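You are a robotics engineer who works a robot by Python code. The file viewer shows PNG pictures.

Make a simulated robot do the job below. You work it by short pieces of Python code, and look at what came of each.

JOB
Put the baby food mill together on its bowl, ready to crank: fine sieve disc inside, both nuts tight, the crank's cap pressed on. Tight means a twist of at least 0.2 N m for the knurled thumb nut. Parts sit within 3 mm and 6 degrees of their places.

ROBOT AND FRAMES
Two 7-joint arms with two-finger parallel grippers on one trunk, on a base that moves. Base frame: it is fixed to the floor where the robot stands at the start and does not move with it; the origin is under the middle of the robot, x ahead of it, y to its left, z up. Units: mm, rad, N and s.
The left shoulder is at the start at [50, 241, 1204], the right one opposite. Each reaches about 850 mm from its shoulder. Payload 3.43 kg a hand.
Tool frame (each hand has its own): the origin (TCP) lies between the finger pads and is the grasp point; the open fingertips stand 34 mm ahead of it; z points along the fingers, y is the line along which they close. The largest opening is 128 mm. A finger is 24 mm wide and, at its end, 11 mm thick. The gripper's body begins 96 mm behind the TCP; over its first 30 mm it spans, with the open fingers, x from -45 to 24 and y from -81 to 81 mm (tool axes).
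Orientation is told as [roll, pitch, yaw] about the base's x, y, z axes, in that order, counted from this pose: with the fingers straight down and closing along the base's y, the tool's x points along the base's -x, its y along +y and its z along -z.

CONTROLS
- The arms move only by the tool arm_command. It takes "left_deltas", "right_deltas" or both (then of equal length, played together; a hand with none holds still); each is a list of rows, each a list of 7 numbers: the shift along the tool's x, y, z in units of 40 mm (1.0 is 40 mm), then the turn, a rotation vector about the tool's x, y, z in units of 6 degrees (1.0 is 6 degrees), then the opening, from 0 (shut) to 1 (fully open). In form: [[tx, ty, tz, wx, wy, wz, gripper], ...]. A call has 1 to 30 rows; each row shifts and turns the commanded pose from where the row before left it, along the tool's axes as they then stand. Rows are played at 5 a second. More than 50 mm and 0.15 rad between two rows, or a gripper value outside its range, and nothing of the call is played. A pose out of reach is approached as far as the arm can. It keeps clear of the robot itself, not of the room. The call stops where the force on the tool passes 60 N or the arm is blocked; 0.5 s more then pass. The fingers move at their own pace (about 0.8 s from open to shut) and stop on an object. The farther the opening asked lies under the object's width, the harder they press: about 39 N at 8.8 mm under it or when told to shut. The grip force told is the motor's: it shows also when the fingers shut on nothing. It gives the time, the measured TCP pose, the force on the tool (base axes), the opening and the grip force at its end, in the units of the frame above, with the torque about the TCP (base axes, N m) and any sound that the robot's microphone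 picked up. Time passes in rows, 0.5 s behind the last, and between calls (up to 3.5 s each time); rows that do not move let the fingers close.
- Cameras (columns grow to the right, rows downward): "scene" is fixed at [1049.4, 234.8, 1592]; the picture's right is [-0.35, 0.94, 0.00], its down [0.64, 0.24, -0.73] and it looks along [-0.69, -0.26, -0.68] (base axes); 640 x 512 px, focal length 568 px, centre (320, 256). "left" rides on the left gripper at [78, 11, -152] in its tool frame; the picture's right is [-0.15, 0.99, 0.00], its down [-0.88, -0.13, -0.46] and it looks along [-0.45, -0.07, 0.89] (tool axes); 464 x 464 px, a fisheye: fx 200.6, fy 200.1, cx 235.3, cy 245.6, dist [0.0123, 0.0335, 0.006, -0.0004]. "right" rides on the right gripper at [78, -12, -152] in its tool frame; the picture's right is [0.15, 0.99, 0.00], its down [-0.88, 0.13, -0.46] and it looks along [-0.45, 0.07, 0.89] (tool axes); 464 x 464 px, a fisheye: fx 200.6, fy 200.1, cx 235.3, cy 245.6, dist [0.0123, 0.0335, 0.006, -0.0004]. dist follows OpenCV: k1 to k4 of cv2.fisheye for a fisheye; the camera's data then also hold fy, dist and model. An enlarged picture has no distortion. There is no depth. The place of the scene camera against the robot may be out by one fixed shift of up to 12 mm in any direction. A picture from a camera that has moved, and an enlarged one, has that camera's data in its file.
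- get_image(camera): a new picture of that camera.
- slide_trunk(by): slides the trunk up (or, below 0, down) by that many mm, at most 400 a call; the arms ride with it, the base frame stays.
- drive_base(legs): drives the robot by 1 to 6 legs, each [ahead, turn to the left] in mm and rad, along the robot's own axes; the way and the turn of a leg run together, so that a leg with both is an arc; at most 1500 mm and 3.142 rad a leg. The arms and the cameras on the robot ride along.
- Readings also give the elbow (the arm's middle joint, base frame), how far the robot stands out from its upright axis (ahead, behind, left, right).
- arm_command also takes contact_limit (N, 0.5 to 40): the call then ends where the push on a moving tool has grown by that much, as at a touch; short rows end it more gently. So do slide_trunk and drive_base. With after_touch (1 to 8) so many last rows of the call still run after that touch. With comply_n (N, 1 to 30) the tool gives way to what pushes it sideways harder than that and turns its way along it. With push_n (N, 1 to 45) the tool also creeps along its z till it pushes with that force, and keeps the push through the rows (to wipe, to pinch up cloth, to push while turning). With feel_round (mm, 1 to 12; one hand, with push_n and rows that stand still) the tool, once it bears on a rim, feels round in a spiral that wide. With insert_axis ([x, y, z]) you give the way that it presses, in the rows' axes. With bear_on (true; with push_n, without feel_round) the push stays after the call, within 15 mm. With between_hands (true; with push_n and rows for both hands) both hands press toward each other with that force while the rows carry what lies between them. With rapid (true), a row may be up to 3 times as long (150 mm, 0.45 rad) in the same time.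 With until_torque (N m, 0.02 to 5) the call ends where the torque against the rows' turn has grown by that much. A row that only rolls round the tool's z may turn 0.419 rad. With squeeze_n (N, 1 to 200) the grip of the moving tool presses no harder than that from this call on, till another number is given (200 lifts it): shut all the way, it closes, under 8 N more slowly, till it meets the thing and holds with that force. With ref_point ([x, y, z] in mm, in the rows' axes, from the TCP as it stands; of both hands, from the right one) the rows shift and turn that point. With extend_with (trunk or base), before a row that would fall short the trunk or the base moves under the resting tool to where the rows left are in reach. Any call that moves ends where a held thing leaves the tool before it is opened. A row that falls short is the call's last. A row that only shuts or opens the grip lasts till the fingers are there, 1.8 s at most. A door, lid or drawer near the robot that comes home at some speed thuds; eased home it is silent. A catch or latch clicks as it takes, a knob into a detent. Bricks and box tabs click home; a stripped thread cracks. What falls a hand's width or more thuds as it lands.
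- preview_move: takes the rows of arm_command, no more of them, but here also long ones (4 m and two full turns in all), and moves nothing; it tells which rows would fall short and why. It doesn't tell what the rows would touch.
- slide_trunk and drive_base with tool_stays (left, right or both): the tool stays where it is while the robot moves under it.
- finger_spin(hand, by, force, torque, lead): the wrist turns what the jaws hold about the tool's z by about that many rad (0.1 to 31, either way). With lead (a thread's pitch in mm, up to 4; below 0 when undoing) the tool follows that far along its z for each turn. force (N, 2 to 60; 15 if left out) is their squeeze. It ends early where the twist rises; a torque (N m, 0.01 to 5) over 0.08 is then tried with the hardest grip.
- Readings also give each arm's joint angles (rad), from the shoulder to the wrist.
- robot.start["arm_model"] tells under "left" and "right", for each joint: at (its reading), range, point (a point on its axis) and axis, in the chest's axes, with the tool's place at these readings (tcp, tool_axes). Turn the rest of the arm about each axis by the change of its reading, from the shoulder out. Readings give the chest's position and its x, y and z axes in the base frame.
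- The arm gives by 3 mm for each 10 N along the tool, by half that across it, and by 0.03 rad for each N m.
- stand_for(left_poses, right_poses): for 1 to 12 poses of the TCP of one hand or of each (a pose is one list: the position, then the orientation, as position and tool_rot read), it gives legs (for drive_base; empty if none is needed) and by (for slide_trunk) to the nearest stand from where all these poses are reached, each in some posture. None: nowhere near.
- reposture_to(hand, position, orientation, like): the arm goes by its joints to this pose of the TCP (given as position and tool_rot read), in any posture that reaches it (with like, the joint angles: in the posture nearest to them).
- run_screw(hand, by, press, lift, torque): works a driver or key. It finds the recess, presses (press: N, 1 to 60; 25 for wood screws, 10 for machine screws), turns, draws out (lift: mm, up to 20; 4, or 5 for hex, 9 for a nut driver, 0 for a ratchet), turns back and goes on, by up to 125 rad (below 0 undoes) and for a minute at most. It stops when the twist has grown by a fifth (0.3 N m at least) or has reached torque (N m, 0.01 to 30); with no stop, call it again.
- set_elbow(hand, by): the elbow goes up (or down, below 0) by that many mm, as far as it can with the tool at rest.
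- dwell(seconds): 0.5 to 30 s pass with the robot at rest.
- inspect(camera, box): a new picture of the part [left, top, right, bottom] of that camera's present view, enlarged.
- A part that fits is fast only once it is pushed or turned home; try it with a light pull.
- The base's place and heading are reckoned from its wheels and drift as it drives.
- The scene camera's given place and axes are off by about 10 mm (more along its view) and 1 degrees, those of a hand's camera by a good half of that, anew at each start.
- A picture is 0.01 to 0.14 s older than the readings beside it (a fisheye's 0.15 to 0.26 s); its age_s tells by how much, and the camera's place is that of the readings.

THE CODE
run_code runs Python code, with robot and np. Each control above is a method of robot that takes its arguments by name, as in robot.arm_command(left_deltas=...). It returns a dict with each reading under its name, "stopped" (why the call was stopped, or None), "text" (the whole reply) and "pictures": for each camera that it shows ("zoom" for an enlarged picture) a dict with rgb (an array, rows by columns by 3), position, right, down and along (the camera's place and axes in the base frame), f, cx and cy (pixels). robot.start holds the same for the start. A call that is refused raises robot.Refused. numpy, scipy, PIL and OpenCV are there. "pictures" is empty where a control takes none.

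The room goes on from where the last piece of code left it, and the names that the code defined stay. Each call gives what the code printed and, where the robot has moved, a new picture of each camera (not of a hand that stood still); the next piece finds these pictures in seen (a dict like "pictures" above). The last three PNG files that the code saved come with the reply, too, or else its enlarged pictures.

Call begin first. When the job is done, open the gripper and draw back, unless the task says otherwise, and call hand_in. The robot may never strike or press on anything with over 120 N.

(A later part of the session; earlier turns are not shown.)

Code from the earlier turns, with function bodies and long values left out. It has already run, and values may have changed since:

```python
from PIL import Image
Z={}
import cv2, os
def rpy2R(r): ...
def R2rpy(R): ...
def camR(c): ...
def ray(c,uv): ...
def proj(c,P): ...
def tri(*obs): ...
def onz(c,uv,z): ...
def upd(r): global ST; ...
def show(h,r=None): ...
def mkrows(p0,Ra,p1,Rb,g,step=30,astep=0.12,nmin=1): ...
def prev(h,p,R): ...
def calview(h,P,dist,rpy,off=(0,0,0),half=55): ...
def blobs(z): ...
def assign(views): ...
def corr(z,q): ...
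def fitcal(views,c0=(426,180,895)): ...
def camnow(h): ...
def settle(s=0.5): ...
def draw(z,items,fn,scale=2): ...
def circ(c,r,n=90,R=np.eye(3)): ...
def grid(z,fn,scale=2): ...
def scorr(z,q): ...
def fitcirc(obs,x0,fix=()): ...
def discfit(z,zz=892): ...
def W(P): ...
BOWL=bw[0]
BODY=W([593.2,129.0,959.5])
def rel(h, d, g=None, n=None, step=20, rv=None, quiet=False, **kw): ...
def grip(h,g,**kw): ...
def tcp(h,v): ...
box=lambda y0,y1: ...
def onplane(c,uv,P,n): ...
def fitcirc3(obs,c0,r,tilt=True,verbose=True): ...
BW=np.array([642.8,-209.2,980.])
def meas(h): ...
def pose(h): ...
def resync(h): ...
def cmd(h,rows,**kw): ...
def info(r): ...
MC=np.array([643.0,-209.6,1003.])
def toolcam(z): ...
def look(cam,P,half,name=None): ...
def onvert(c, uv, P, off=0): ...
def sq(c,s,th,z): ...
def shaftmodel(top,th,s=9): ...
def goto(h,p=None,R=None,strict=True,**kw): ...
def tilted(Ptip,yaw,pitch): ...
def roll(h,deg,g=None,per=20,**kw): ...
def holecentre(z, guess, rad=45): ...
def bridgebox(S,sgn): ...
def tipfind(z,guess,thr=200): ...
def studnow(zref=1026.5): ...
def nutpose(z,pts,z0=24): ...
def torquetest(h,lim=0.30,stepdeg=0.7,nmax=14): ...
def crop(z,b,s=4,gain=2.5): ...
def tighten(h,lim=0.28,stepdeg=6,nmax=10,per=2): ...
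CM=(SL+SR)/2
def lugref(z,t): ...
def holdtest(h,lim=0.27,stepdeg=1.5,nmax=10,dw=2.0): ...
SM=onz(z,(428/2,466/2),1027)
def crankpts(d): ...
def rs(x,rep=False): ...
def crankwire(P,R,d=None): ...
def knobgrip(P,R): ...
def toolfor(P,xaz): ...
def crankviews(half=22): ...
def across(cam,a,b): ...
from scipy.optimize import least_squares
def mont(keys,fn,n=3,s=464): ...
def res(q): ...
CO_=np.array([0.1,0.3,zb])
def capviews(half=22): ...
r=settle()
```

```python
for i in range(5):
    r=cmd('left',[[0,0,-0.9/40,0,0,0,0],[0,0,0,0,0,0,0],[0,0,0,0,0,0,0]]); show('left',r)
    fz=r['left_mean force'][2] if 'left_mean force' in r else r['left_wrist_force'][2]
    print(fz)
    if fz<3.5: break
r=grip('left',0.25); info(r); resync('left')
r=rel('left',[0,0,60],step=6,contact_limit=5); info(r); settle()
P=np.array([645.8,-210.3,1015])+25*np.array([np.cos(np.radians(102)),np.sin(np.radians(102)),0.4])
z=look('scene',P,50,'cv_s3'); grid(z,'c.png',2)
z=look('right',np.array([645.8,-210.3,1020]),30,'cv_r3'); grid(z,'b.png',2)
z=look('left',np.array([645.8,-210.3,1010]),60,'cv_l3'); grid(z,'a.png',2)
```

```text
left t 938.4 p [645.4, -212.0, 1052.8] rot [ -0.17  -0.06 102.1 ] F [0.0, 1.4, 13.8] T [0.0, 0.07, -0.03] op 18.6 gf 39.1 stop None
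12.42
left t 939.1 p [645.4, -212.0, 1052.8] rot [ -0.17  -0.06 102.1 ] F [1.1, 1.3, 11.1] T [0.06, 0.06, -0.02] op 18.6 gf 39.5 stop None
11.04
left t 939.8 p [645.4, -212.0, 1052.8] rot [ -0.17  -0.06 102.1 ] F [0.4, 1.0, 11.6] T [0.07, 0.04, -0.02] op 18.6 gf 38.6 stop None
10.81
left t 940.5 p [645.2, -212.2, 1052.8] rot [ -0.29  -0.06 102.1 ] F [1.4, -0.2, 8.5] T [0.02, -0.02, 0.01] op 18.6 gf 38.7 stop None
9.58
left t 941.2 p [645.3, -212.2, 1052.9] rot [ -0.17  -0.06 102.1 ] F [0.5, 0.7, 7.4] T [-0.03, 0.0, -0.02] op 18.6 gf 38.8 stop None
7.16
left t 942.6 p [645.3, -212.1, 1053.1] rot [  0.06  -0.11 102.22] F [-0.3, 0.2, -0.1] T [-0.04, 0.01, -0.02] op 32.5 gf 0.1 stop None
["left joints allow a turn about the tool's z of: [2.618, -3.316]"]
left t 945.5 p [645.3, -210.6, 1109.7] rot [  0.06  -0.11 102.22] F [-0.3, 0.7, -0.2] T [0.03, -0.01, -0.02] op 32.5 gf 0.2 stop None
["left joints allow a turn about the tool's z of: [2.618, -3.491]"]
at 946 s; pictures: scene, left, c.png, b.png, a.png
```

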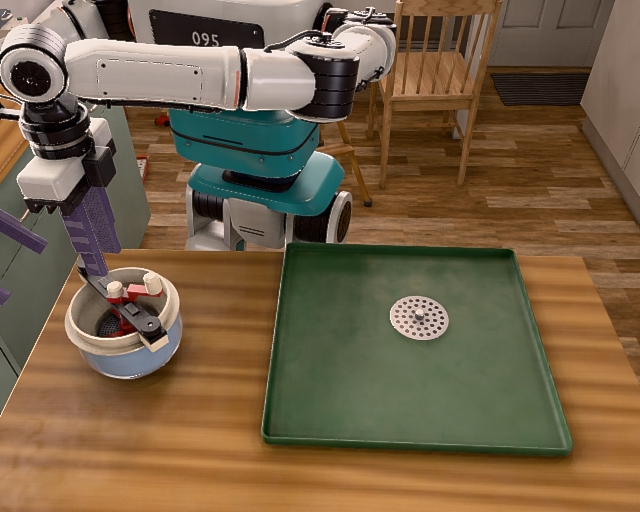

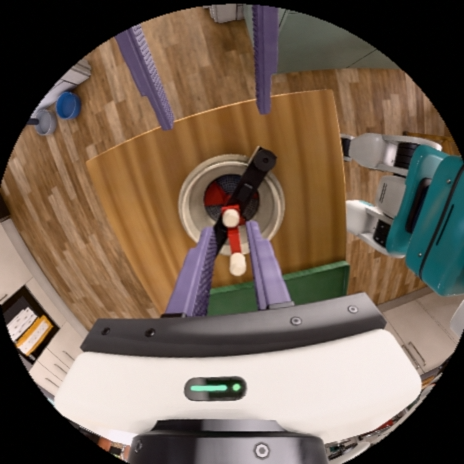

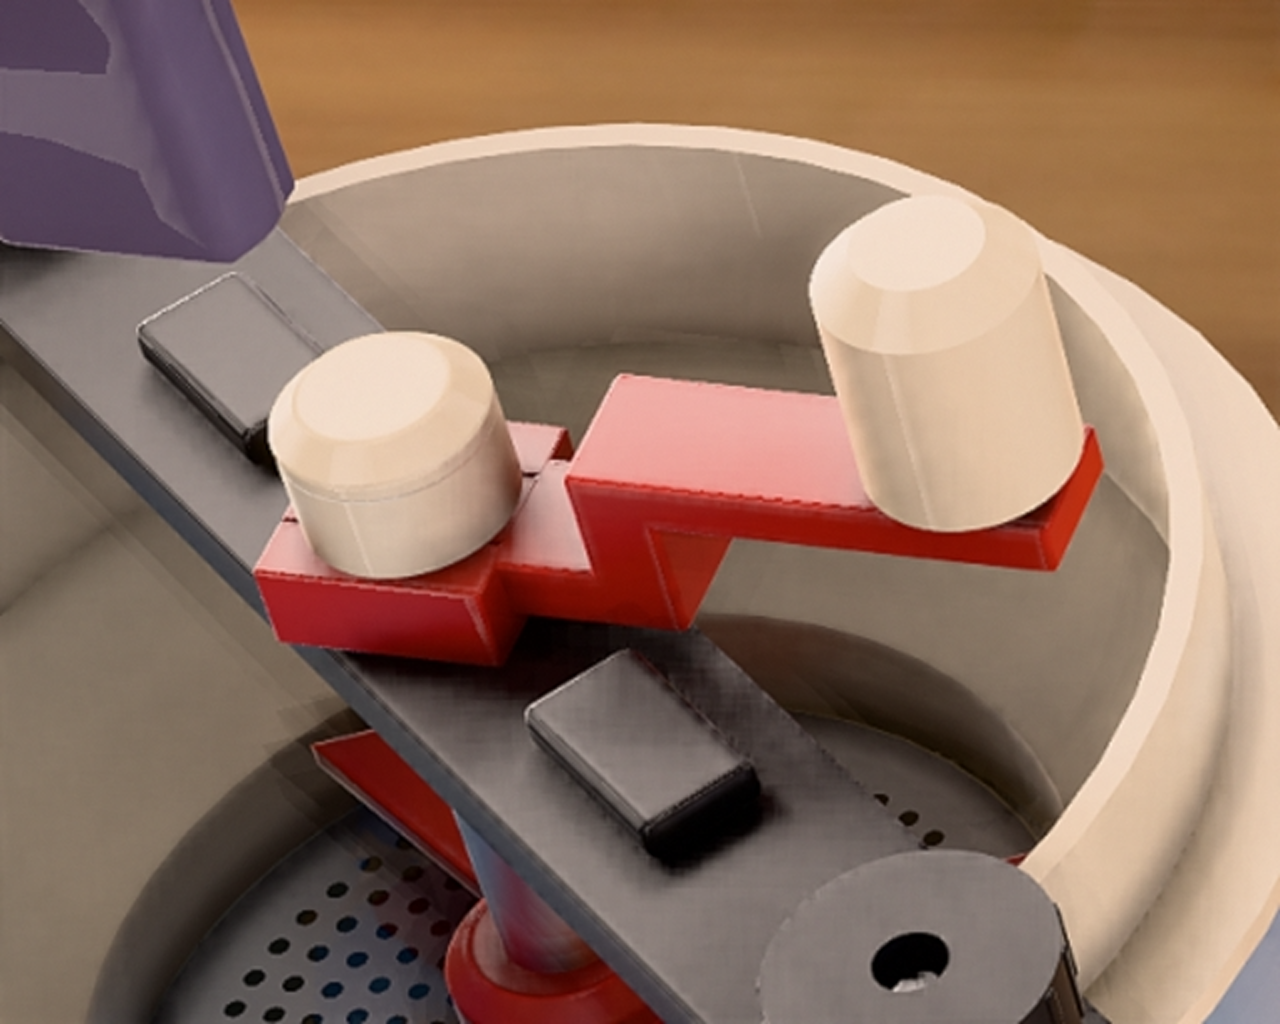

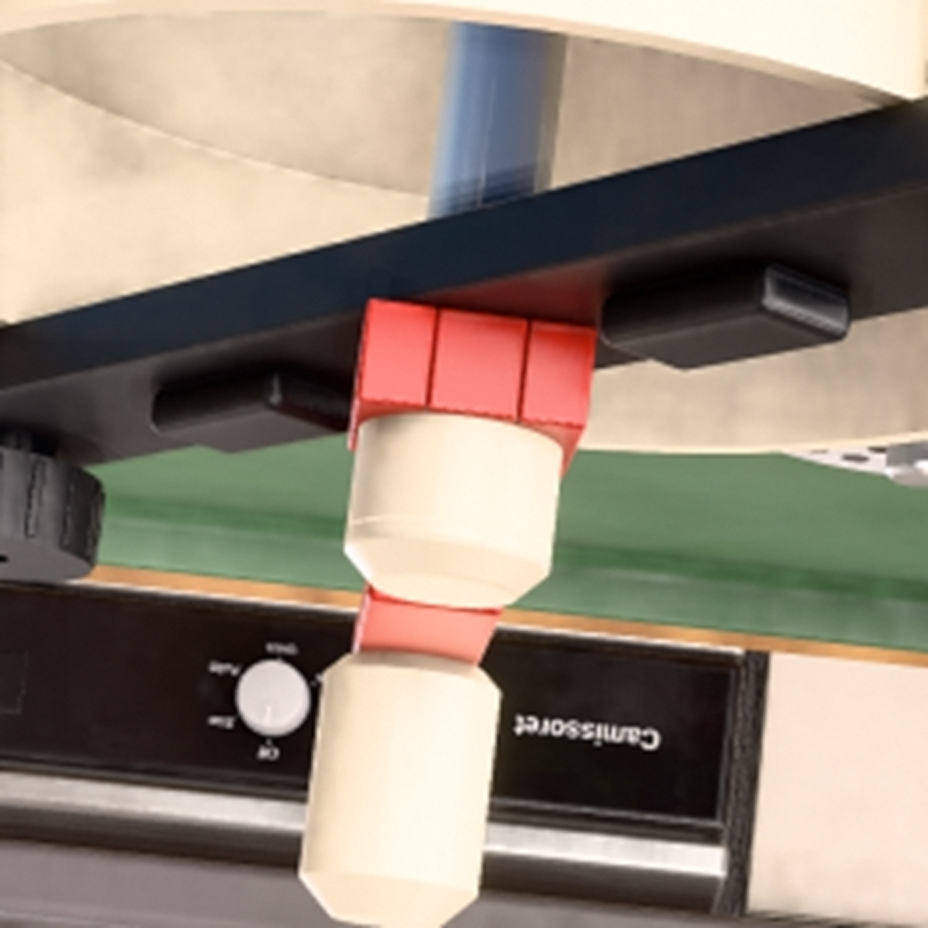

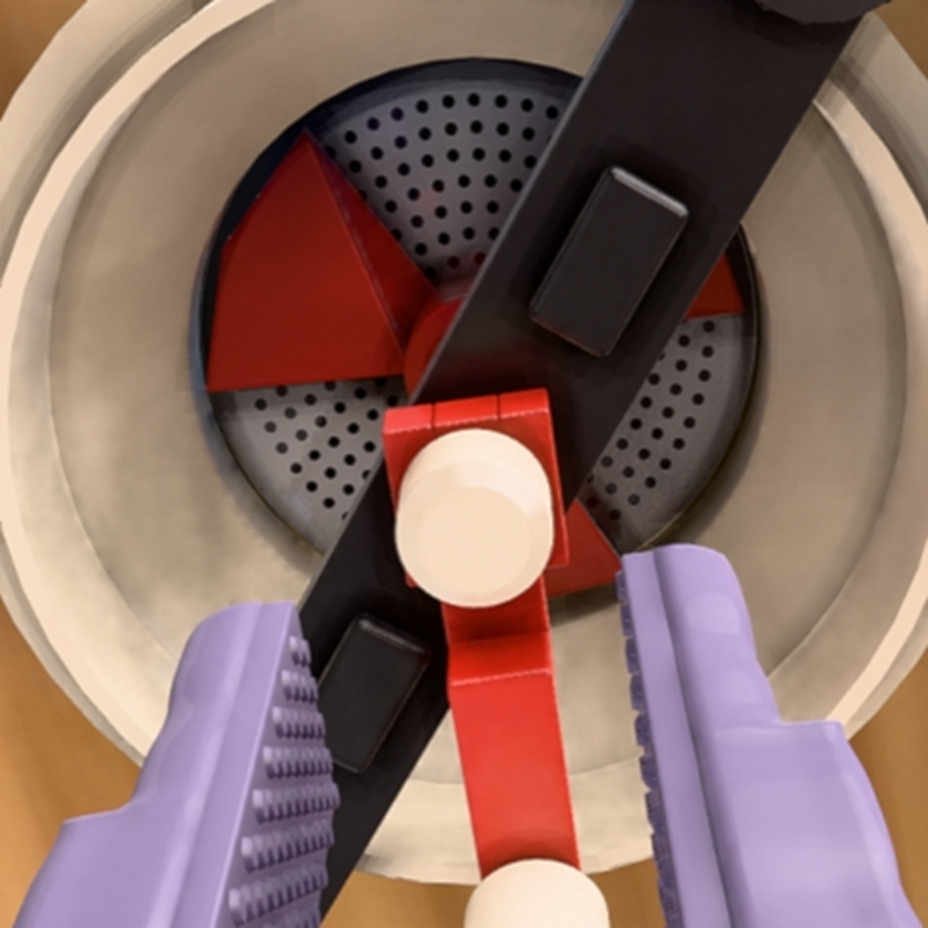

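```python
print('BW',BW,'MC',MC,'BOWL',BOWL,'BODY',BODY,'CM',CM)
C0=np.array([644.5,-209.5,980])
z=look('right',C0,100,'fin_r'); grid(z,'a.png',2); print(z['position'])
z=look('scene',C0-[0,0,15],105,'fin_s'); grid(z,'b.png',2)
z=look('left',C0,110,'fin_l'); grid(z,'c.png',2)
```

```text
BW [ 642.8 -209.2  980. ] MC [ 643.  -209.6 1003. ] BOWL [ 642.   -208.63  982.1    74.48] BODY [601.91 129.2  959.5 ] CM [ 645.4  -208.73 1019.5 ]
[ 729.55 -526.57 1100.74]
at 946 s; pictures: a.png, b.png, c.png
```

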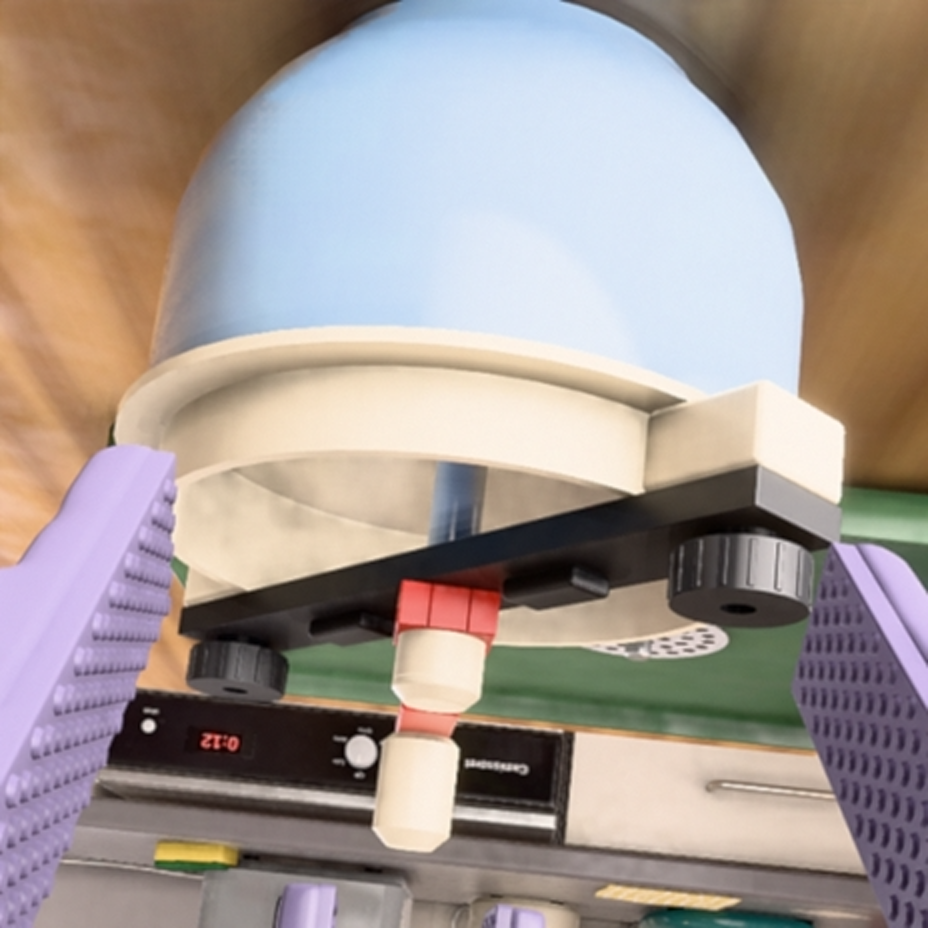

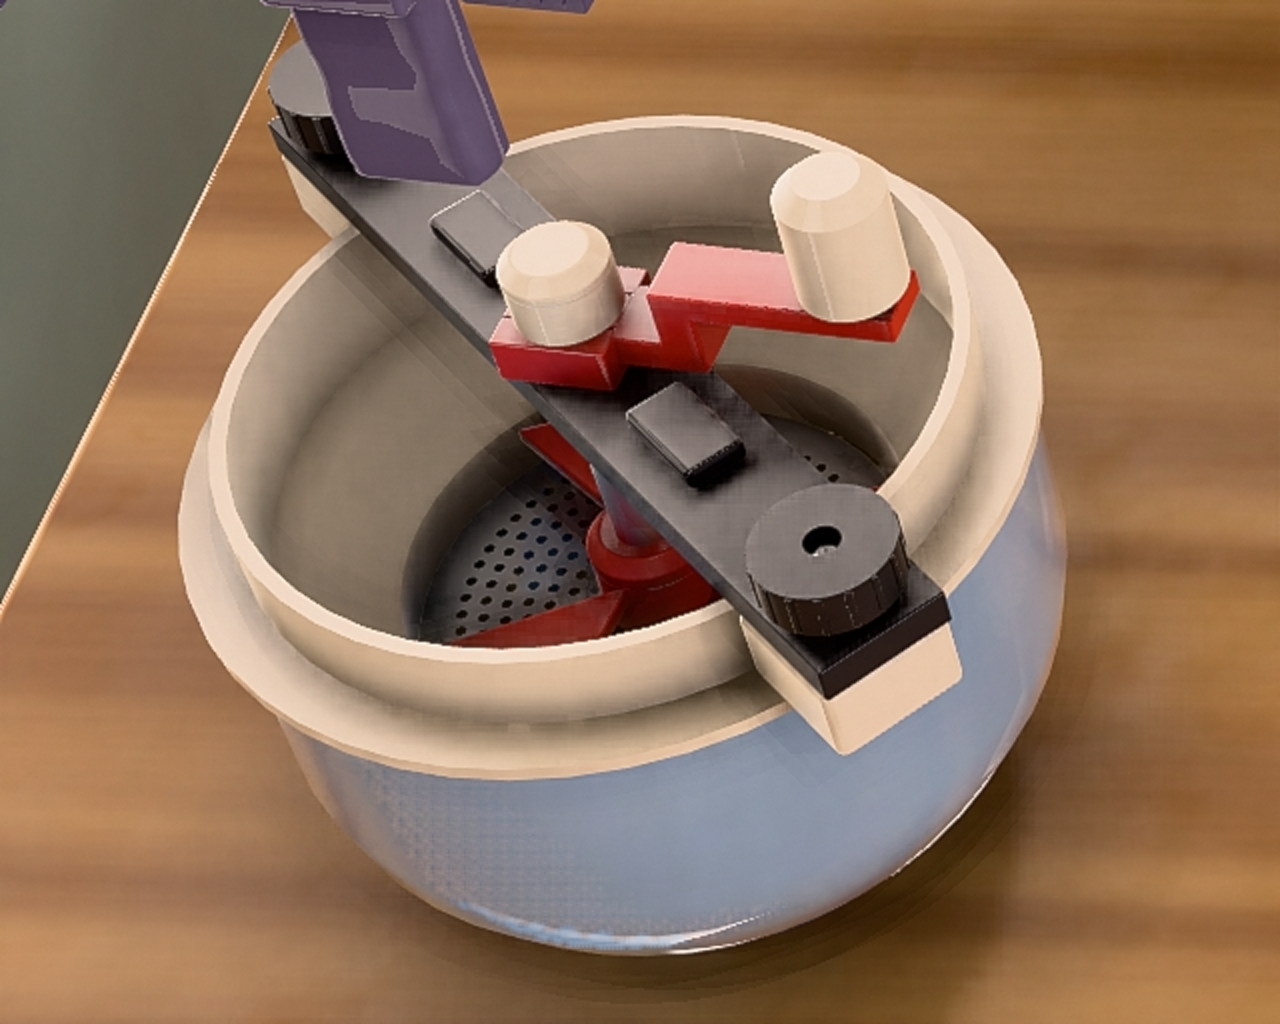

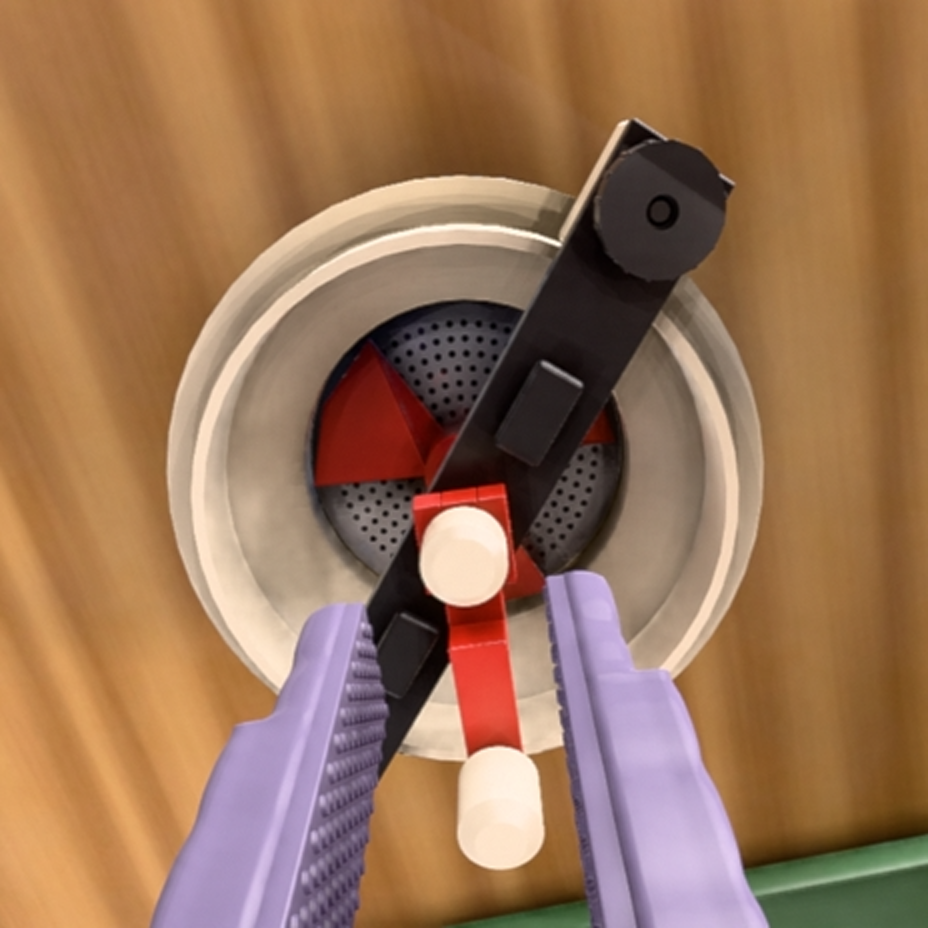

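```python
z=Z['fin_r']; 
def tang(c,uv,C):
    o,d=ray(c,np.array(uv)/2.); n=np.array([-d[1],d[0]]); n/=np.linalg.norm(n)
    t=((C[:2]-o[:2])@d[:2])/(d[:2]@d[:2]); return (o[:2]-C[:2])@n,(o+t*d)[2],n
im=z['rgb'].astype(float); bl=im[...,2]-im[...,0]
C=np.array([645.6,-209.8,0])
for row in (120,130,140,150,160,170,175,185,192):
    v=bl[row]; g=np.gradient(cv2.GaussianBlur(v[None],(0,0),0.8)[0])
    def sub(i,g): a,b,c=g[i-1:i+2]; return i+0.5*(a-c)/(a-2*b+c)
    iL=60+np.argmax(g[60:110]); iR=370+np.argmin(g[370:415])
    xl,xr=sub(iL,g)+0.5,sub(iR,g)+0.5
    a=tang(z,(xl*2,row*2+1),C); b=tang(z,(xr*2,row*2+1),C)
    print(row,round(xl*2),round(xr*2),'L %.1f z%.0f  R %.1f z%.0f'%(a[0],a[1],b[0],b[1]),a[2].round(2))
zl=Z['fin_l']
fl=[(168,480),(763,475),(465,175),(250,268),(200,355),(340,200),(730,335),(745,585),(190,600),(470,762),(550,187),(235,668),(705,660)]
ri=[(192,510),(736,505),(460,224),(280,290),(700,358),(215,610),(715,620),(350,245),(215,390)]
for nm,L,zz in(('flange',fl,982.5),('rim',ri,1000.5)):
    Pp=np.array([onz(zl,np.array(p)/2,zz) for p in L]); s=least_squares(lambda q:np.linalg.norm(Pp[:,:2]-q[:2],axis=1)-q[2],[645,-210,75]); print(nm,s.x.round(2),s.fun.round(1))
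```

```text
120 171 795 L -74.0 z937  R 72.0 z916 [-1.   -0.03]
130 168 798 L -73.9 z942  R 73.1 z921 [-1.   -0.03]
140 165 802 L -73.8 z946  R 74.2 z927 [-1.   -0.03]
150 162 803 L -73.7 z951  R 74.9 z932 [-1.   -0.03]
160 159 803 L -73.6 z956  R 75.1 z937 [-1.   -0.03]
170 155 802 L -73.7 z961  R 75.1 z942 [-1.   -0.03]
175 153 801 L -73.8 z964  R 75.1 z944 [-1.   -0.03]
185 147 799 L -74.4 z969  R 75.1 z949 [-1.   -0.03]
192 132 799 L -77.1 z973  R 75.1 z953 [-1.   -0.02]
flange [ 644.49 -209.19   80.19] [-0.8 -1.1  0.6 -0.3 -2.3  0.9 -0.3  0.   1.4 -1.8  0.6  1.6  1.4]
rim [ 644.78 -210.81   69.44] [-0.6 -1.3  0.3  0.6 -0.5  0.4  1.3  0.8 -1.1]
at 946 s; pictures: none, as the robot has not moved
```

```python
z=Z['fin_s']
for uv in ((283,722),(295,748),(310,778),(1044,440),(1055,480),(1064,520)):
    a=tang(z,uv,C); print(uv,'%.1f z%.0f'%(a[0],a[1]),a[2].round(2))
for uv in ((497,280),(620,275),(178,525),(1042,385)):
    a=tang(z,uv,C); print('cap/flange',uv,'%.1f z%.0f'%(a[0],a[1]),a[2].round(2))
rel('left',[0,0,40],step=15,g=0.5)
for p,R_ in (([590,-190,1160],[0,0,140]),([520,-200,1150],[0,25,170]),([500,-190,1100],[0,45,172])):
    prev('left',p,R_); r=goto('left',p,R_,step=20)
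settle(); print(camnow('left')['position'])
z=look('left',np.array([645,-209.5,975]),105,'fin_l2'); grid(z,'a.png',2)
```

```text
(283, 722) 70.9 z953 [ 0.81 -0.59]
(295, 748) 71.0 z945 [ 0.81 -0.59]
(310, 778) 70.8 z936 [ 0.81 -0.59]
(1044, 440) -77.2 z956 [ 0.64 -0.77]
(1055, 480) -77.4 z944 [ 0.64 -0.77]
(1064, 520) -77.1 z932 [ 0.64 -0.77]
cap/flange (497, 280) 8.3 z1034 [ 0.74 -0.67]
cap/flange (620, 275) -11.8 z1026 [ 0.72 -0.69]
cap/flange (178, 525) 72.8 z1011 [ 0.81 -0.59]
cap/flange (1042, 385) -79.5 z972 [ 0.64 -0.77]
left t 947.1 p [646.3, -209.6, 1149.8] rot [  0.06  -0.11 102.22] F [-0.1, -0.5, -1.3] T [0.02, 0.01, 0.0] op 64.5 gf 0.1 stop None
left t 948.7 p [591.5, -188.4, 1157.5] rot [  0.29   0.11 139.92] F [0.8, -0.1, -0.9] T [-0.03, 0.02, 0.01] op 64.5 gf 0.1 stop None
left t 950.3 p [520.9, -198.5, 1148.7] rot [  0.23  25.27 170.  ] F [0.6, -0.2, 0.3] T [0.03, -0.01, -0.01] op 64.5 gf 0.1 stop None
left t 951.4 p [500.6, -189.7, 1099.6] rot [  0.11  45.15 172.06] F [0.6, 0.2, -0.1] T [-0.05, 0.0, 0.03] op 64.5 gf 0.1 stop None
[ 449.07 -197.27 1267.56]
at 952 s; pictures: scene, left, a.png
```

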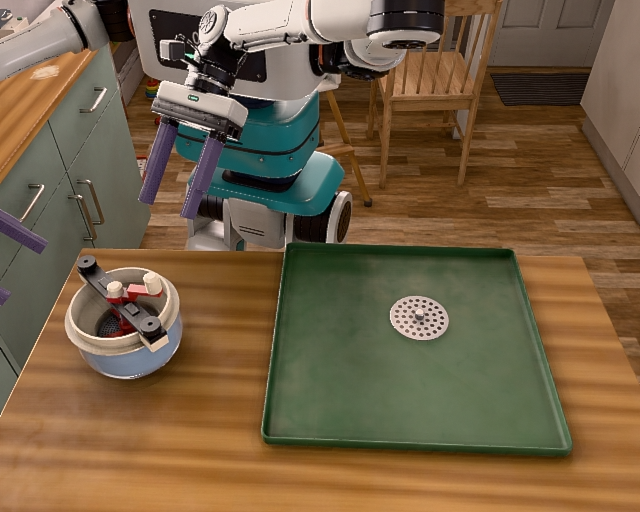

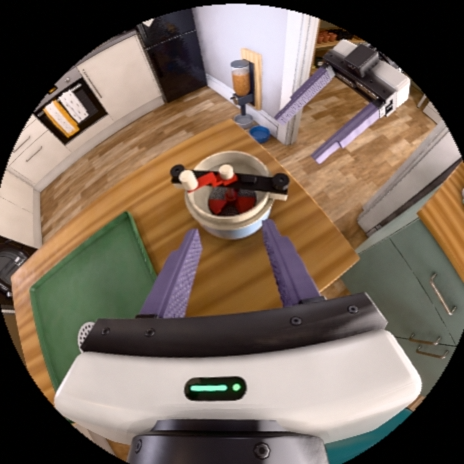

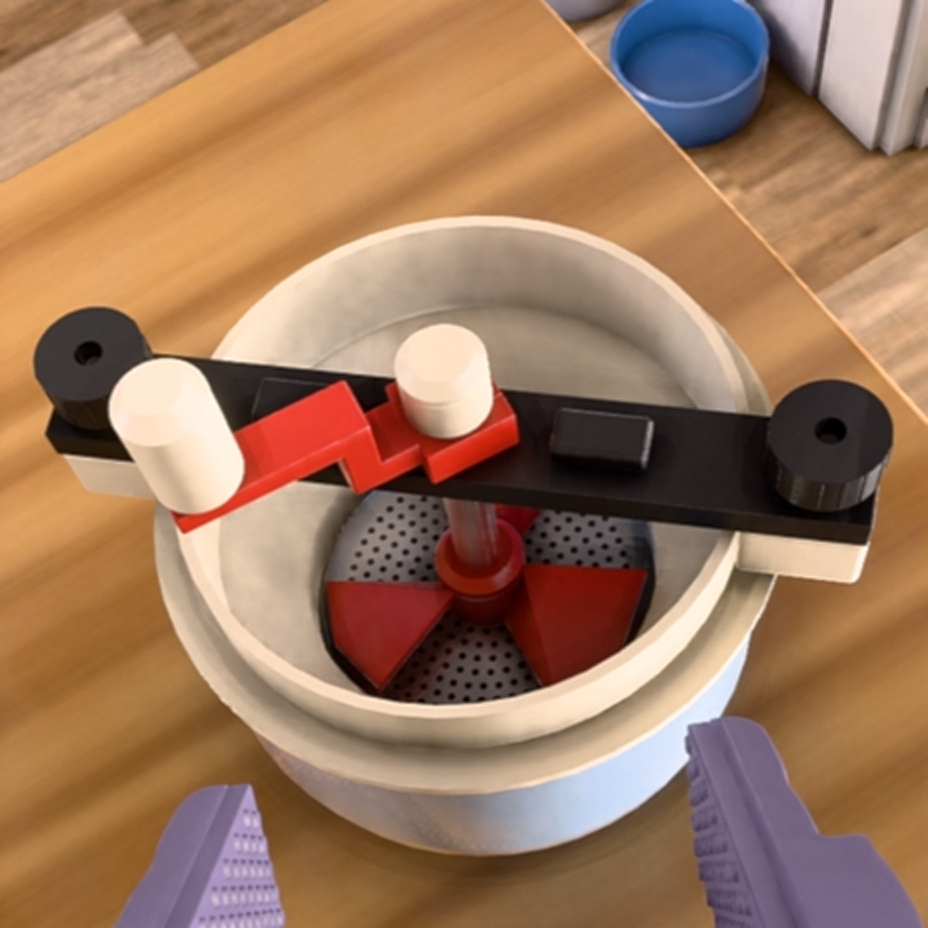

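```python
pr,Rr=pose('right')
d=-Rr[:,2]*70+np.array([-40,0,30])
prev('right',pr+d,Rr); r=rel('right',d,step=15,g=1.0); info(r)
prev('left',[490,-130,1130],[0,45,172]); r=goto('left',[490,-130,1130],[0,45,172],step=15,g=1.0); info(r)
r=settle(5); info(r); show('left'); show('right')
z=look('scene',np.array([644.5,-209.5,965]),105,'fin_s2'); grid(z,'a.png',2)
print('change vs earlier picture',np.abs(z['rgb'].astype(int)[130:480,100:520]-Z['fin_s']['rgb'].astype(int)[130:480,100:520]).mean())
z=look('right',np.array([644.5,-209.5,995]),100,'fin_r2'); Image.fromarray(cv2.resize(z['rgb'][::-1,::-1],None,fx=2,fy=2,interpolation=cv2.INTER_CUBIC)).save('b.png')
z=look('left',np.array([644.5,-209.5,990]),100,'fin_l3'); grid(z,'c.png',2)
```

```text
right t 953.6 p [647.4, -410.1, 1135.4] rot [ -0.06 -49.85 101.93] F [0.1, -0.3, 0.0] T [-0.01, -0.02, 0.0] op 128.0 gf 0.1 stop None
["right joints allow a turn about the tool's z of: [4.538, -1.92]"]
left t 954.8 p [497.1, -163.2, 1114.5] rot [ -0.46  44.75 171.49] F [0.1, -0.3, 0.4] T [0.0, 0.01, -0.05] op 127.9 gf 0.1 stop None
!! off by 37.3 0.5 ['left hand out of reach, approached as far as the arm can: row 3 (row 3: joint 4 at its end (1 is at the shoulder); short by 12.0 mm and 0.0 rad)', "left joints allow a turn about the tool's z of: [5.061, -1.222]", 'trunk travel left (down, up): [-377.0, 24.0]']
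Traceback (most recent call last):
  File "code139", line 4, in <module>
    prev('left',[490,-130,1130],[0,45,172]); r=goto('left',[490,-130,1130],[0,45,172],step=15,g=1.0); info(r)
                                               ~~~~^^^^^^^^^^^^^^^^^^^^^^^^^^^^^^^^^^^^^^^^^^^^^^^^^
  File "code48", line 6, in goto
    if strict and 'out of reach' in r['text']: raise RuntimeError('fell short')
                                               ^^^^^^^^^^^^^^^^^^^^^^^^^^^^^^^^
RuntimeError: fell short
at 955 s; pictures: scene, right, left
```

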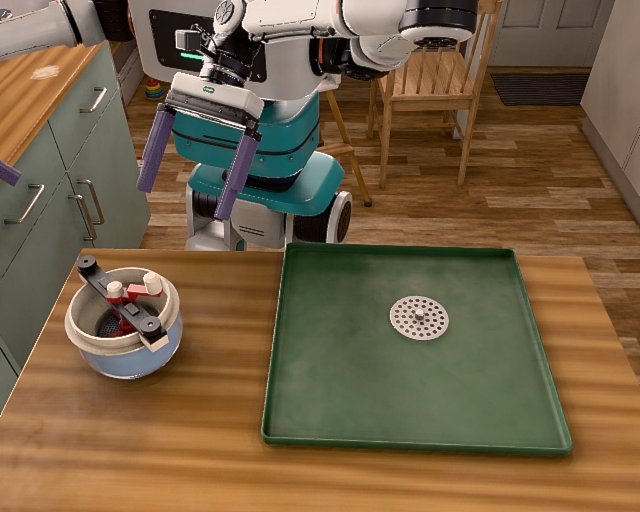

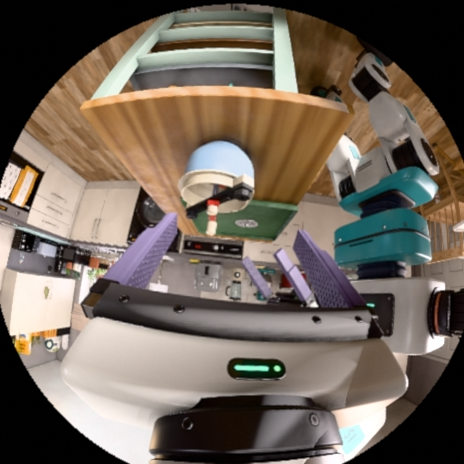

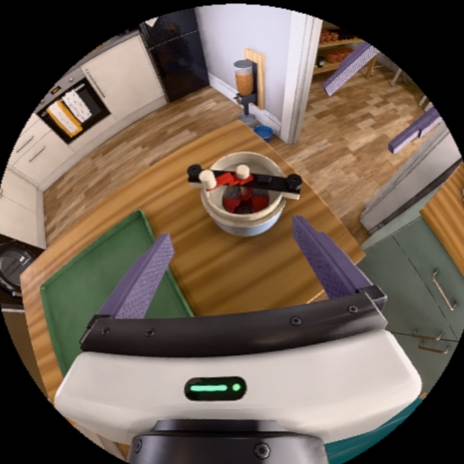

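```python
resync('left')
for p,R_ in (([525,-150,1135],[0,25,171]),([540,-60,1150],[0,10,165])):
    prev('left',p,R_); r=goto('left',p,R_,step=15,g=1.0,strict=False); info(r)
r=settle(5); info(r); show('left'); show('right')
z=look('scene',np.array([644.5,-209.5,965]),105,'fin_s2'); grid(z,'a.png',2)
print('change vs earlier picture',np.abs(z['rgb'].astype(int)[130:480,100:520]-Z['fin_s']['rgb'].astype(int)[130:480,100:520]).mean())
z=look('right',np.array([644.5,-209.5,995]),100,'fin_r2'); Image.fromarray(cv2.resize(z['rgb'][::-1,::-1],None,fx=2,fy=2,interpolation=cv2.INTER_CUBIC)).save('b.png')
z=look('left',np.array([644.5,-209.5,990]),100,'fin_l3'); grid(z,'c.png',2)
```

```text
left t 955.8 p [523.3, -150.8, 1133.7] rot [  0.23  24.52 171.2 ] F [-0.4, 0.7, 0.1] T [-0.01, 0.01, -0.01] op 127.9 gf 0.0 stop None
["left joints allow a turn about the tool's z of: [4.363, -1.571]"]
left t 957.7 p [537.4, -59.5, 1148.6] rot [  0.23  10.03 165.01] F [0.6, 0.1, 0.5] T [0.0, 0.0, 0.04] op 127.9 gf 0.0 stop None
["left joints allow a turn about the tool's z of: [3.84, -2.443]"]
[]
left t 962.7 p [537.4, -59.9, 1148.6] rot [  0.11  10.08 165.01] F [0.4, 0.1, 1.2] T [0.0, -0.05, -0.01] op 127.9 gf 0.1 stop None
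right t 962.7 p [647.5, -408.7, 1135.5] rot [  0.06 -49.85 101.99] F [-1.1, 0.3, 0.7] T [0.0, -0.03, 0.0] op 128.0 gf 0.1 stop None
change vs earlier picture 2.989925170068027
at 963 s; pictures: scene, left, a.png, b.png, c.png
```

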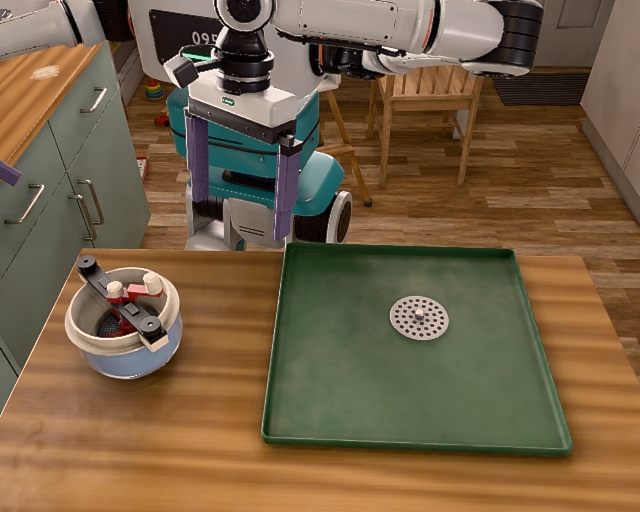

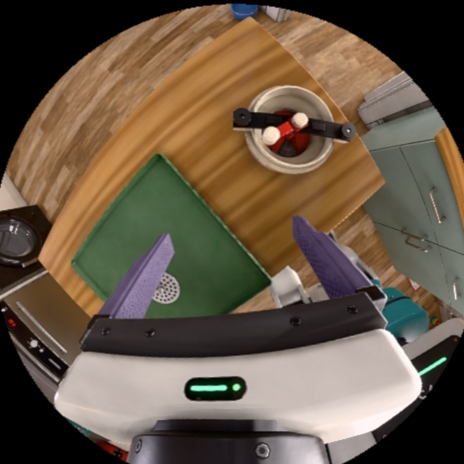

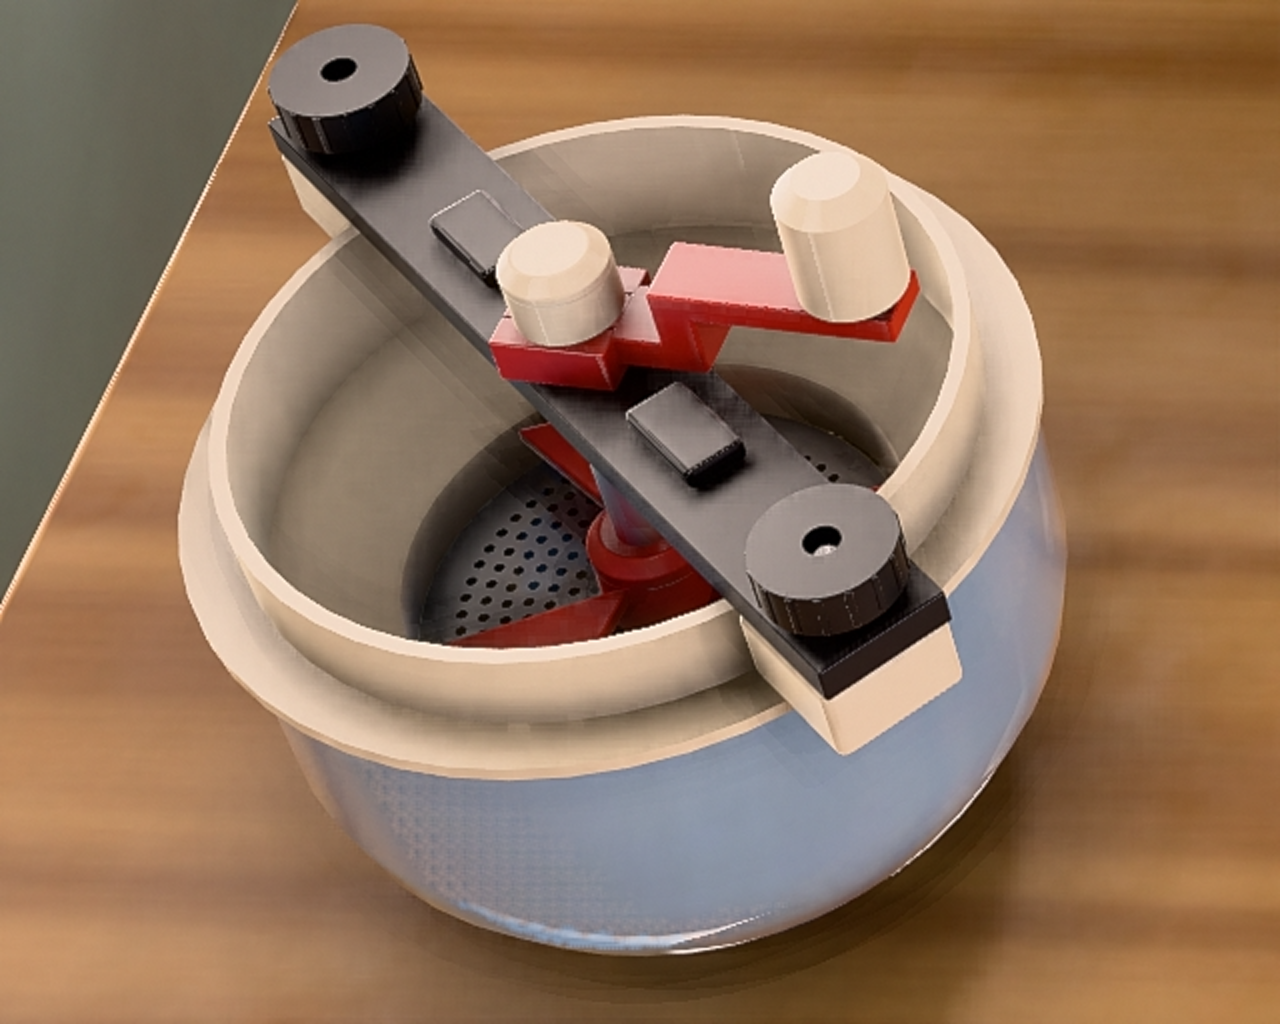

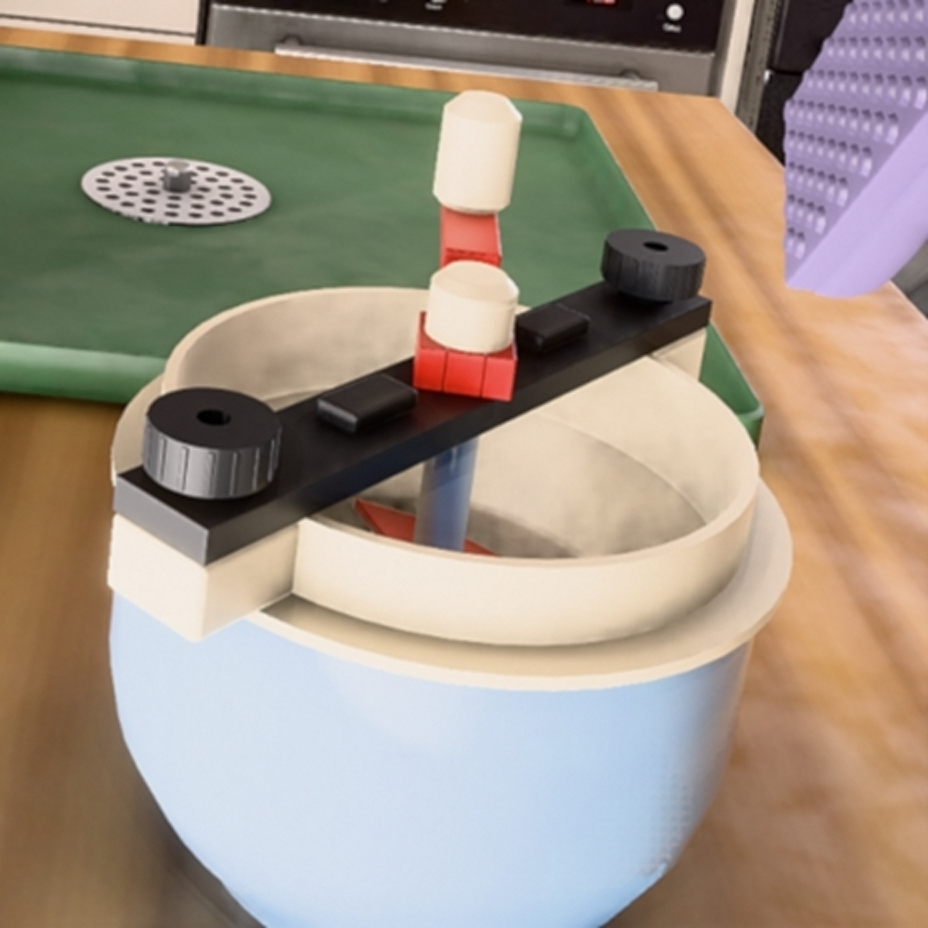

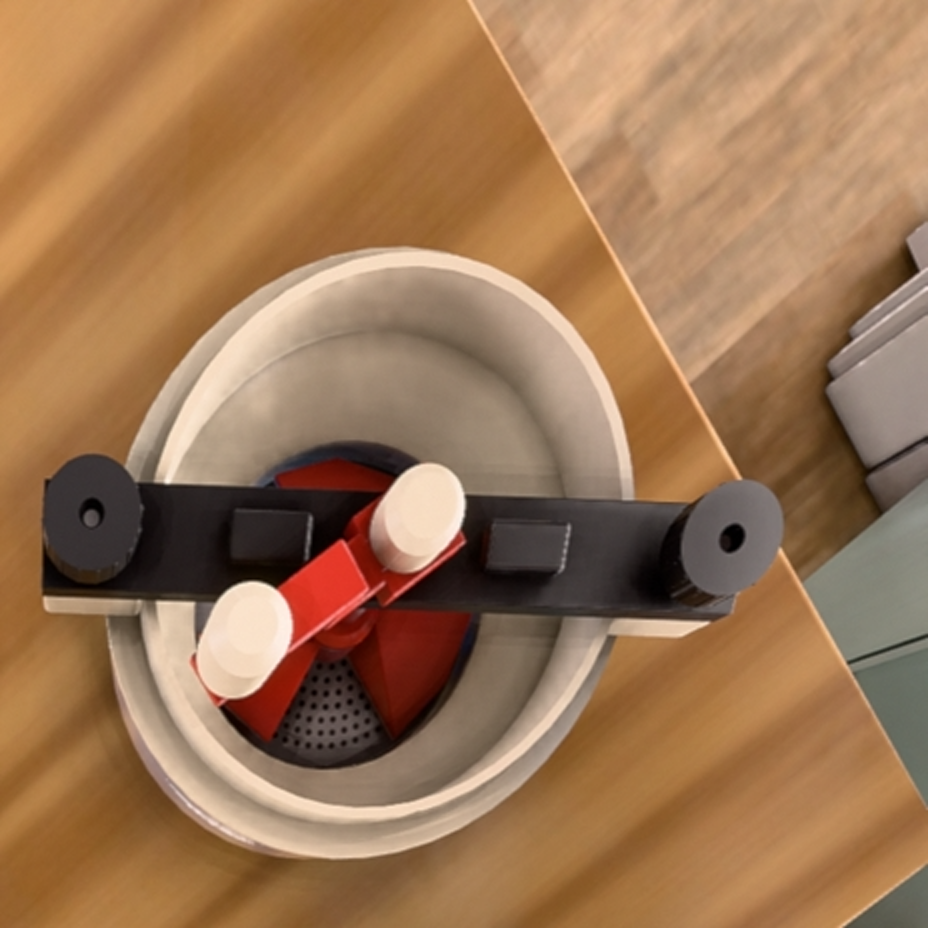

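Request:
hand_in()

```text
Handed in.
```

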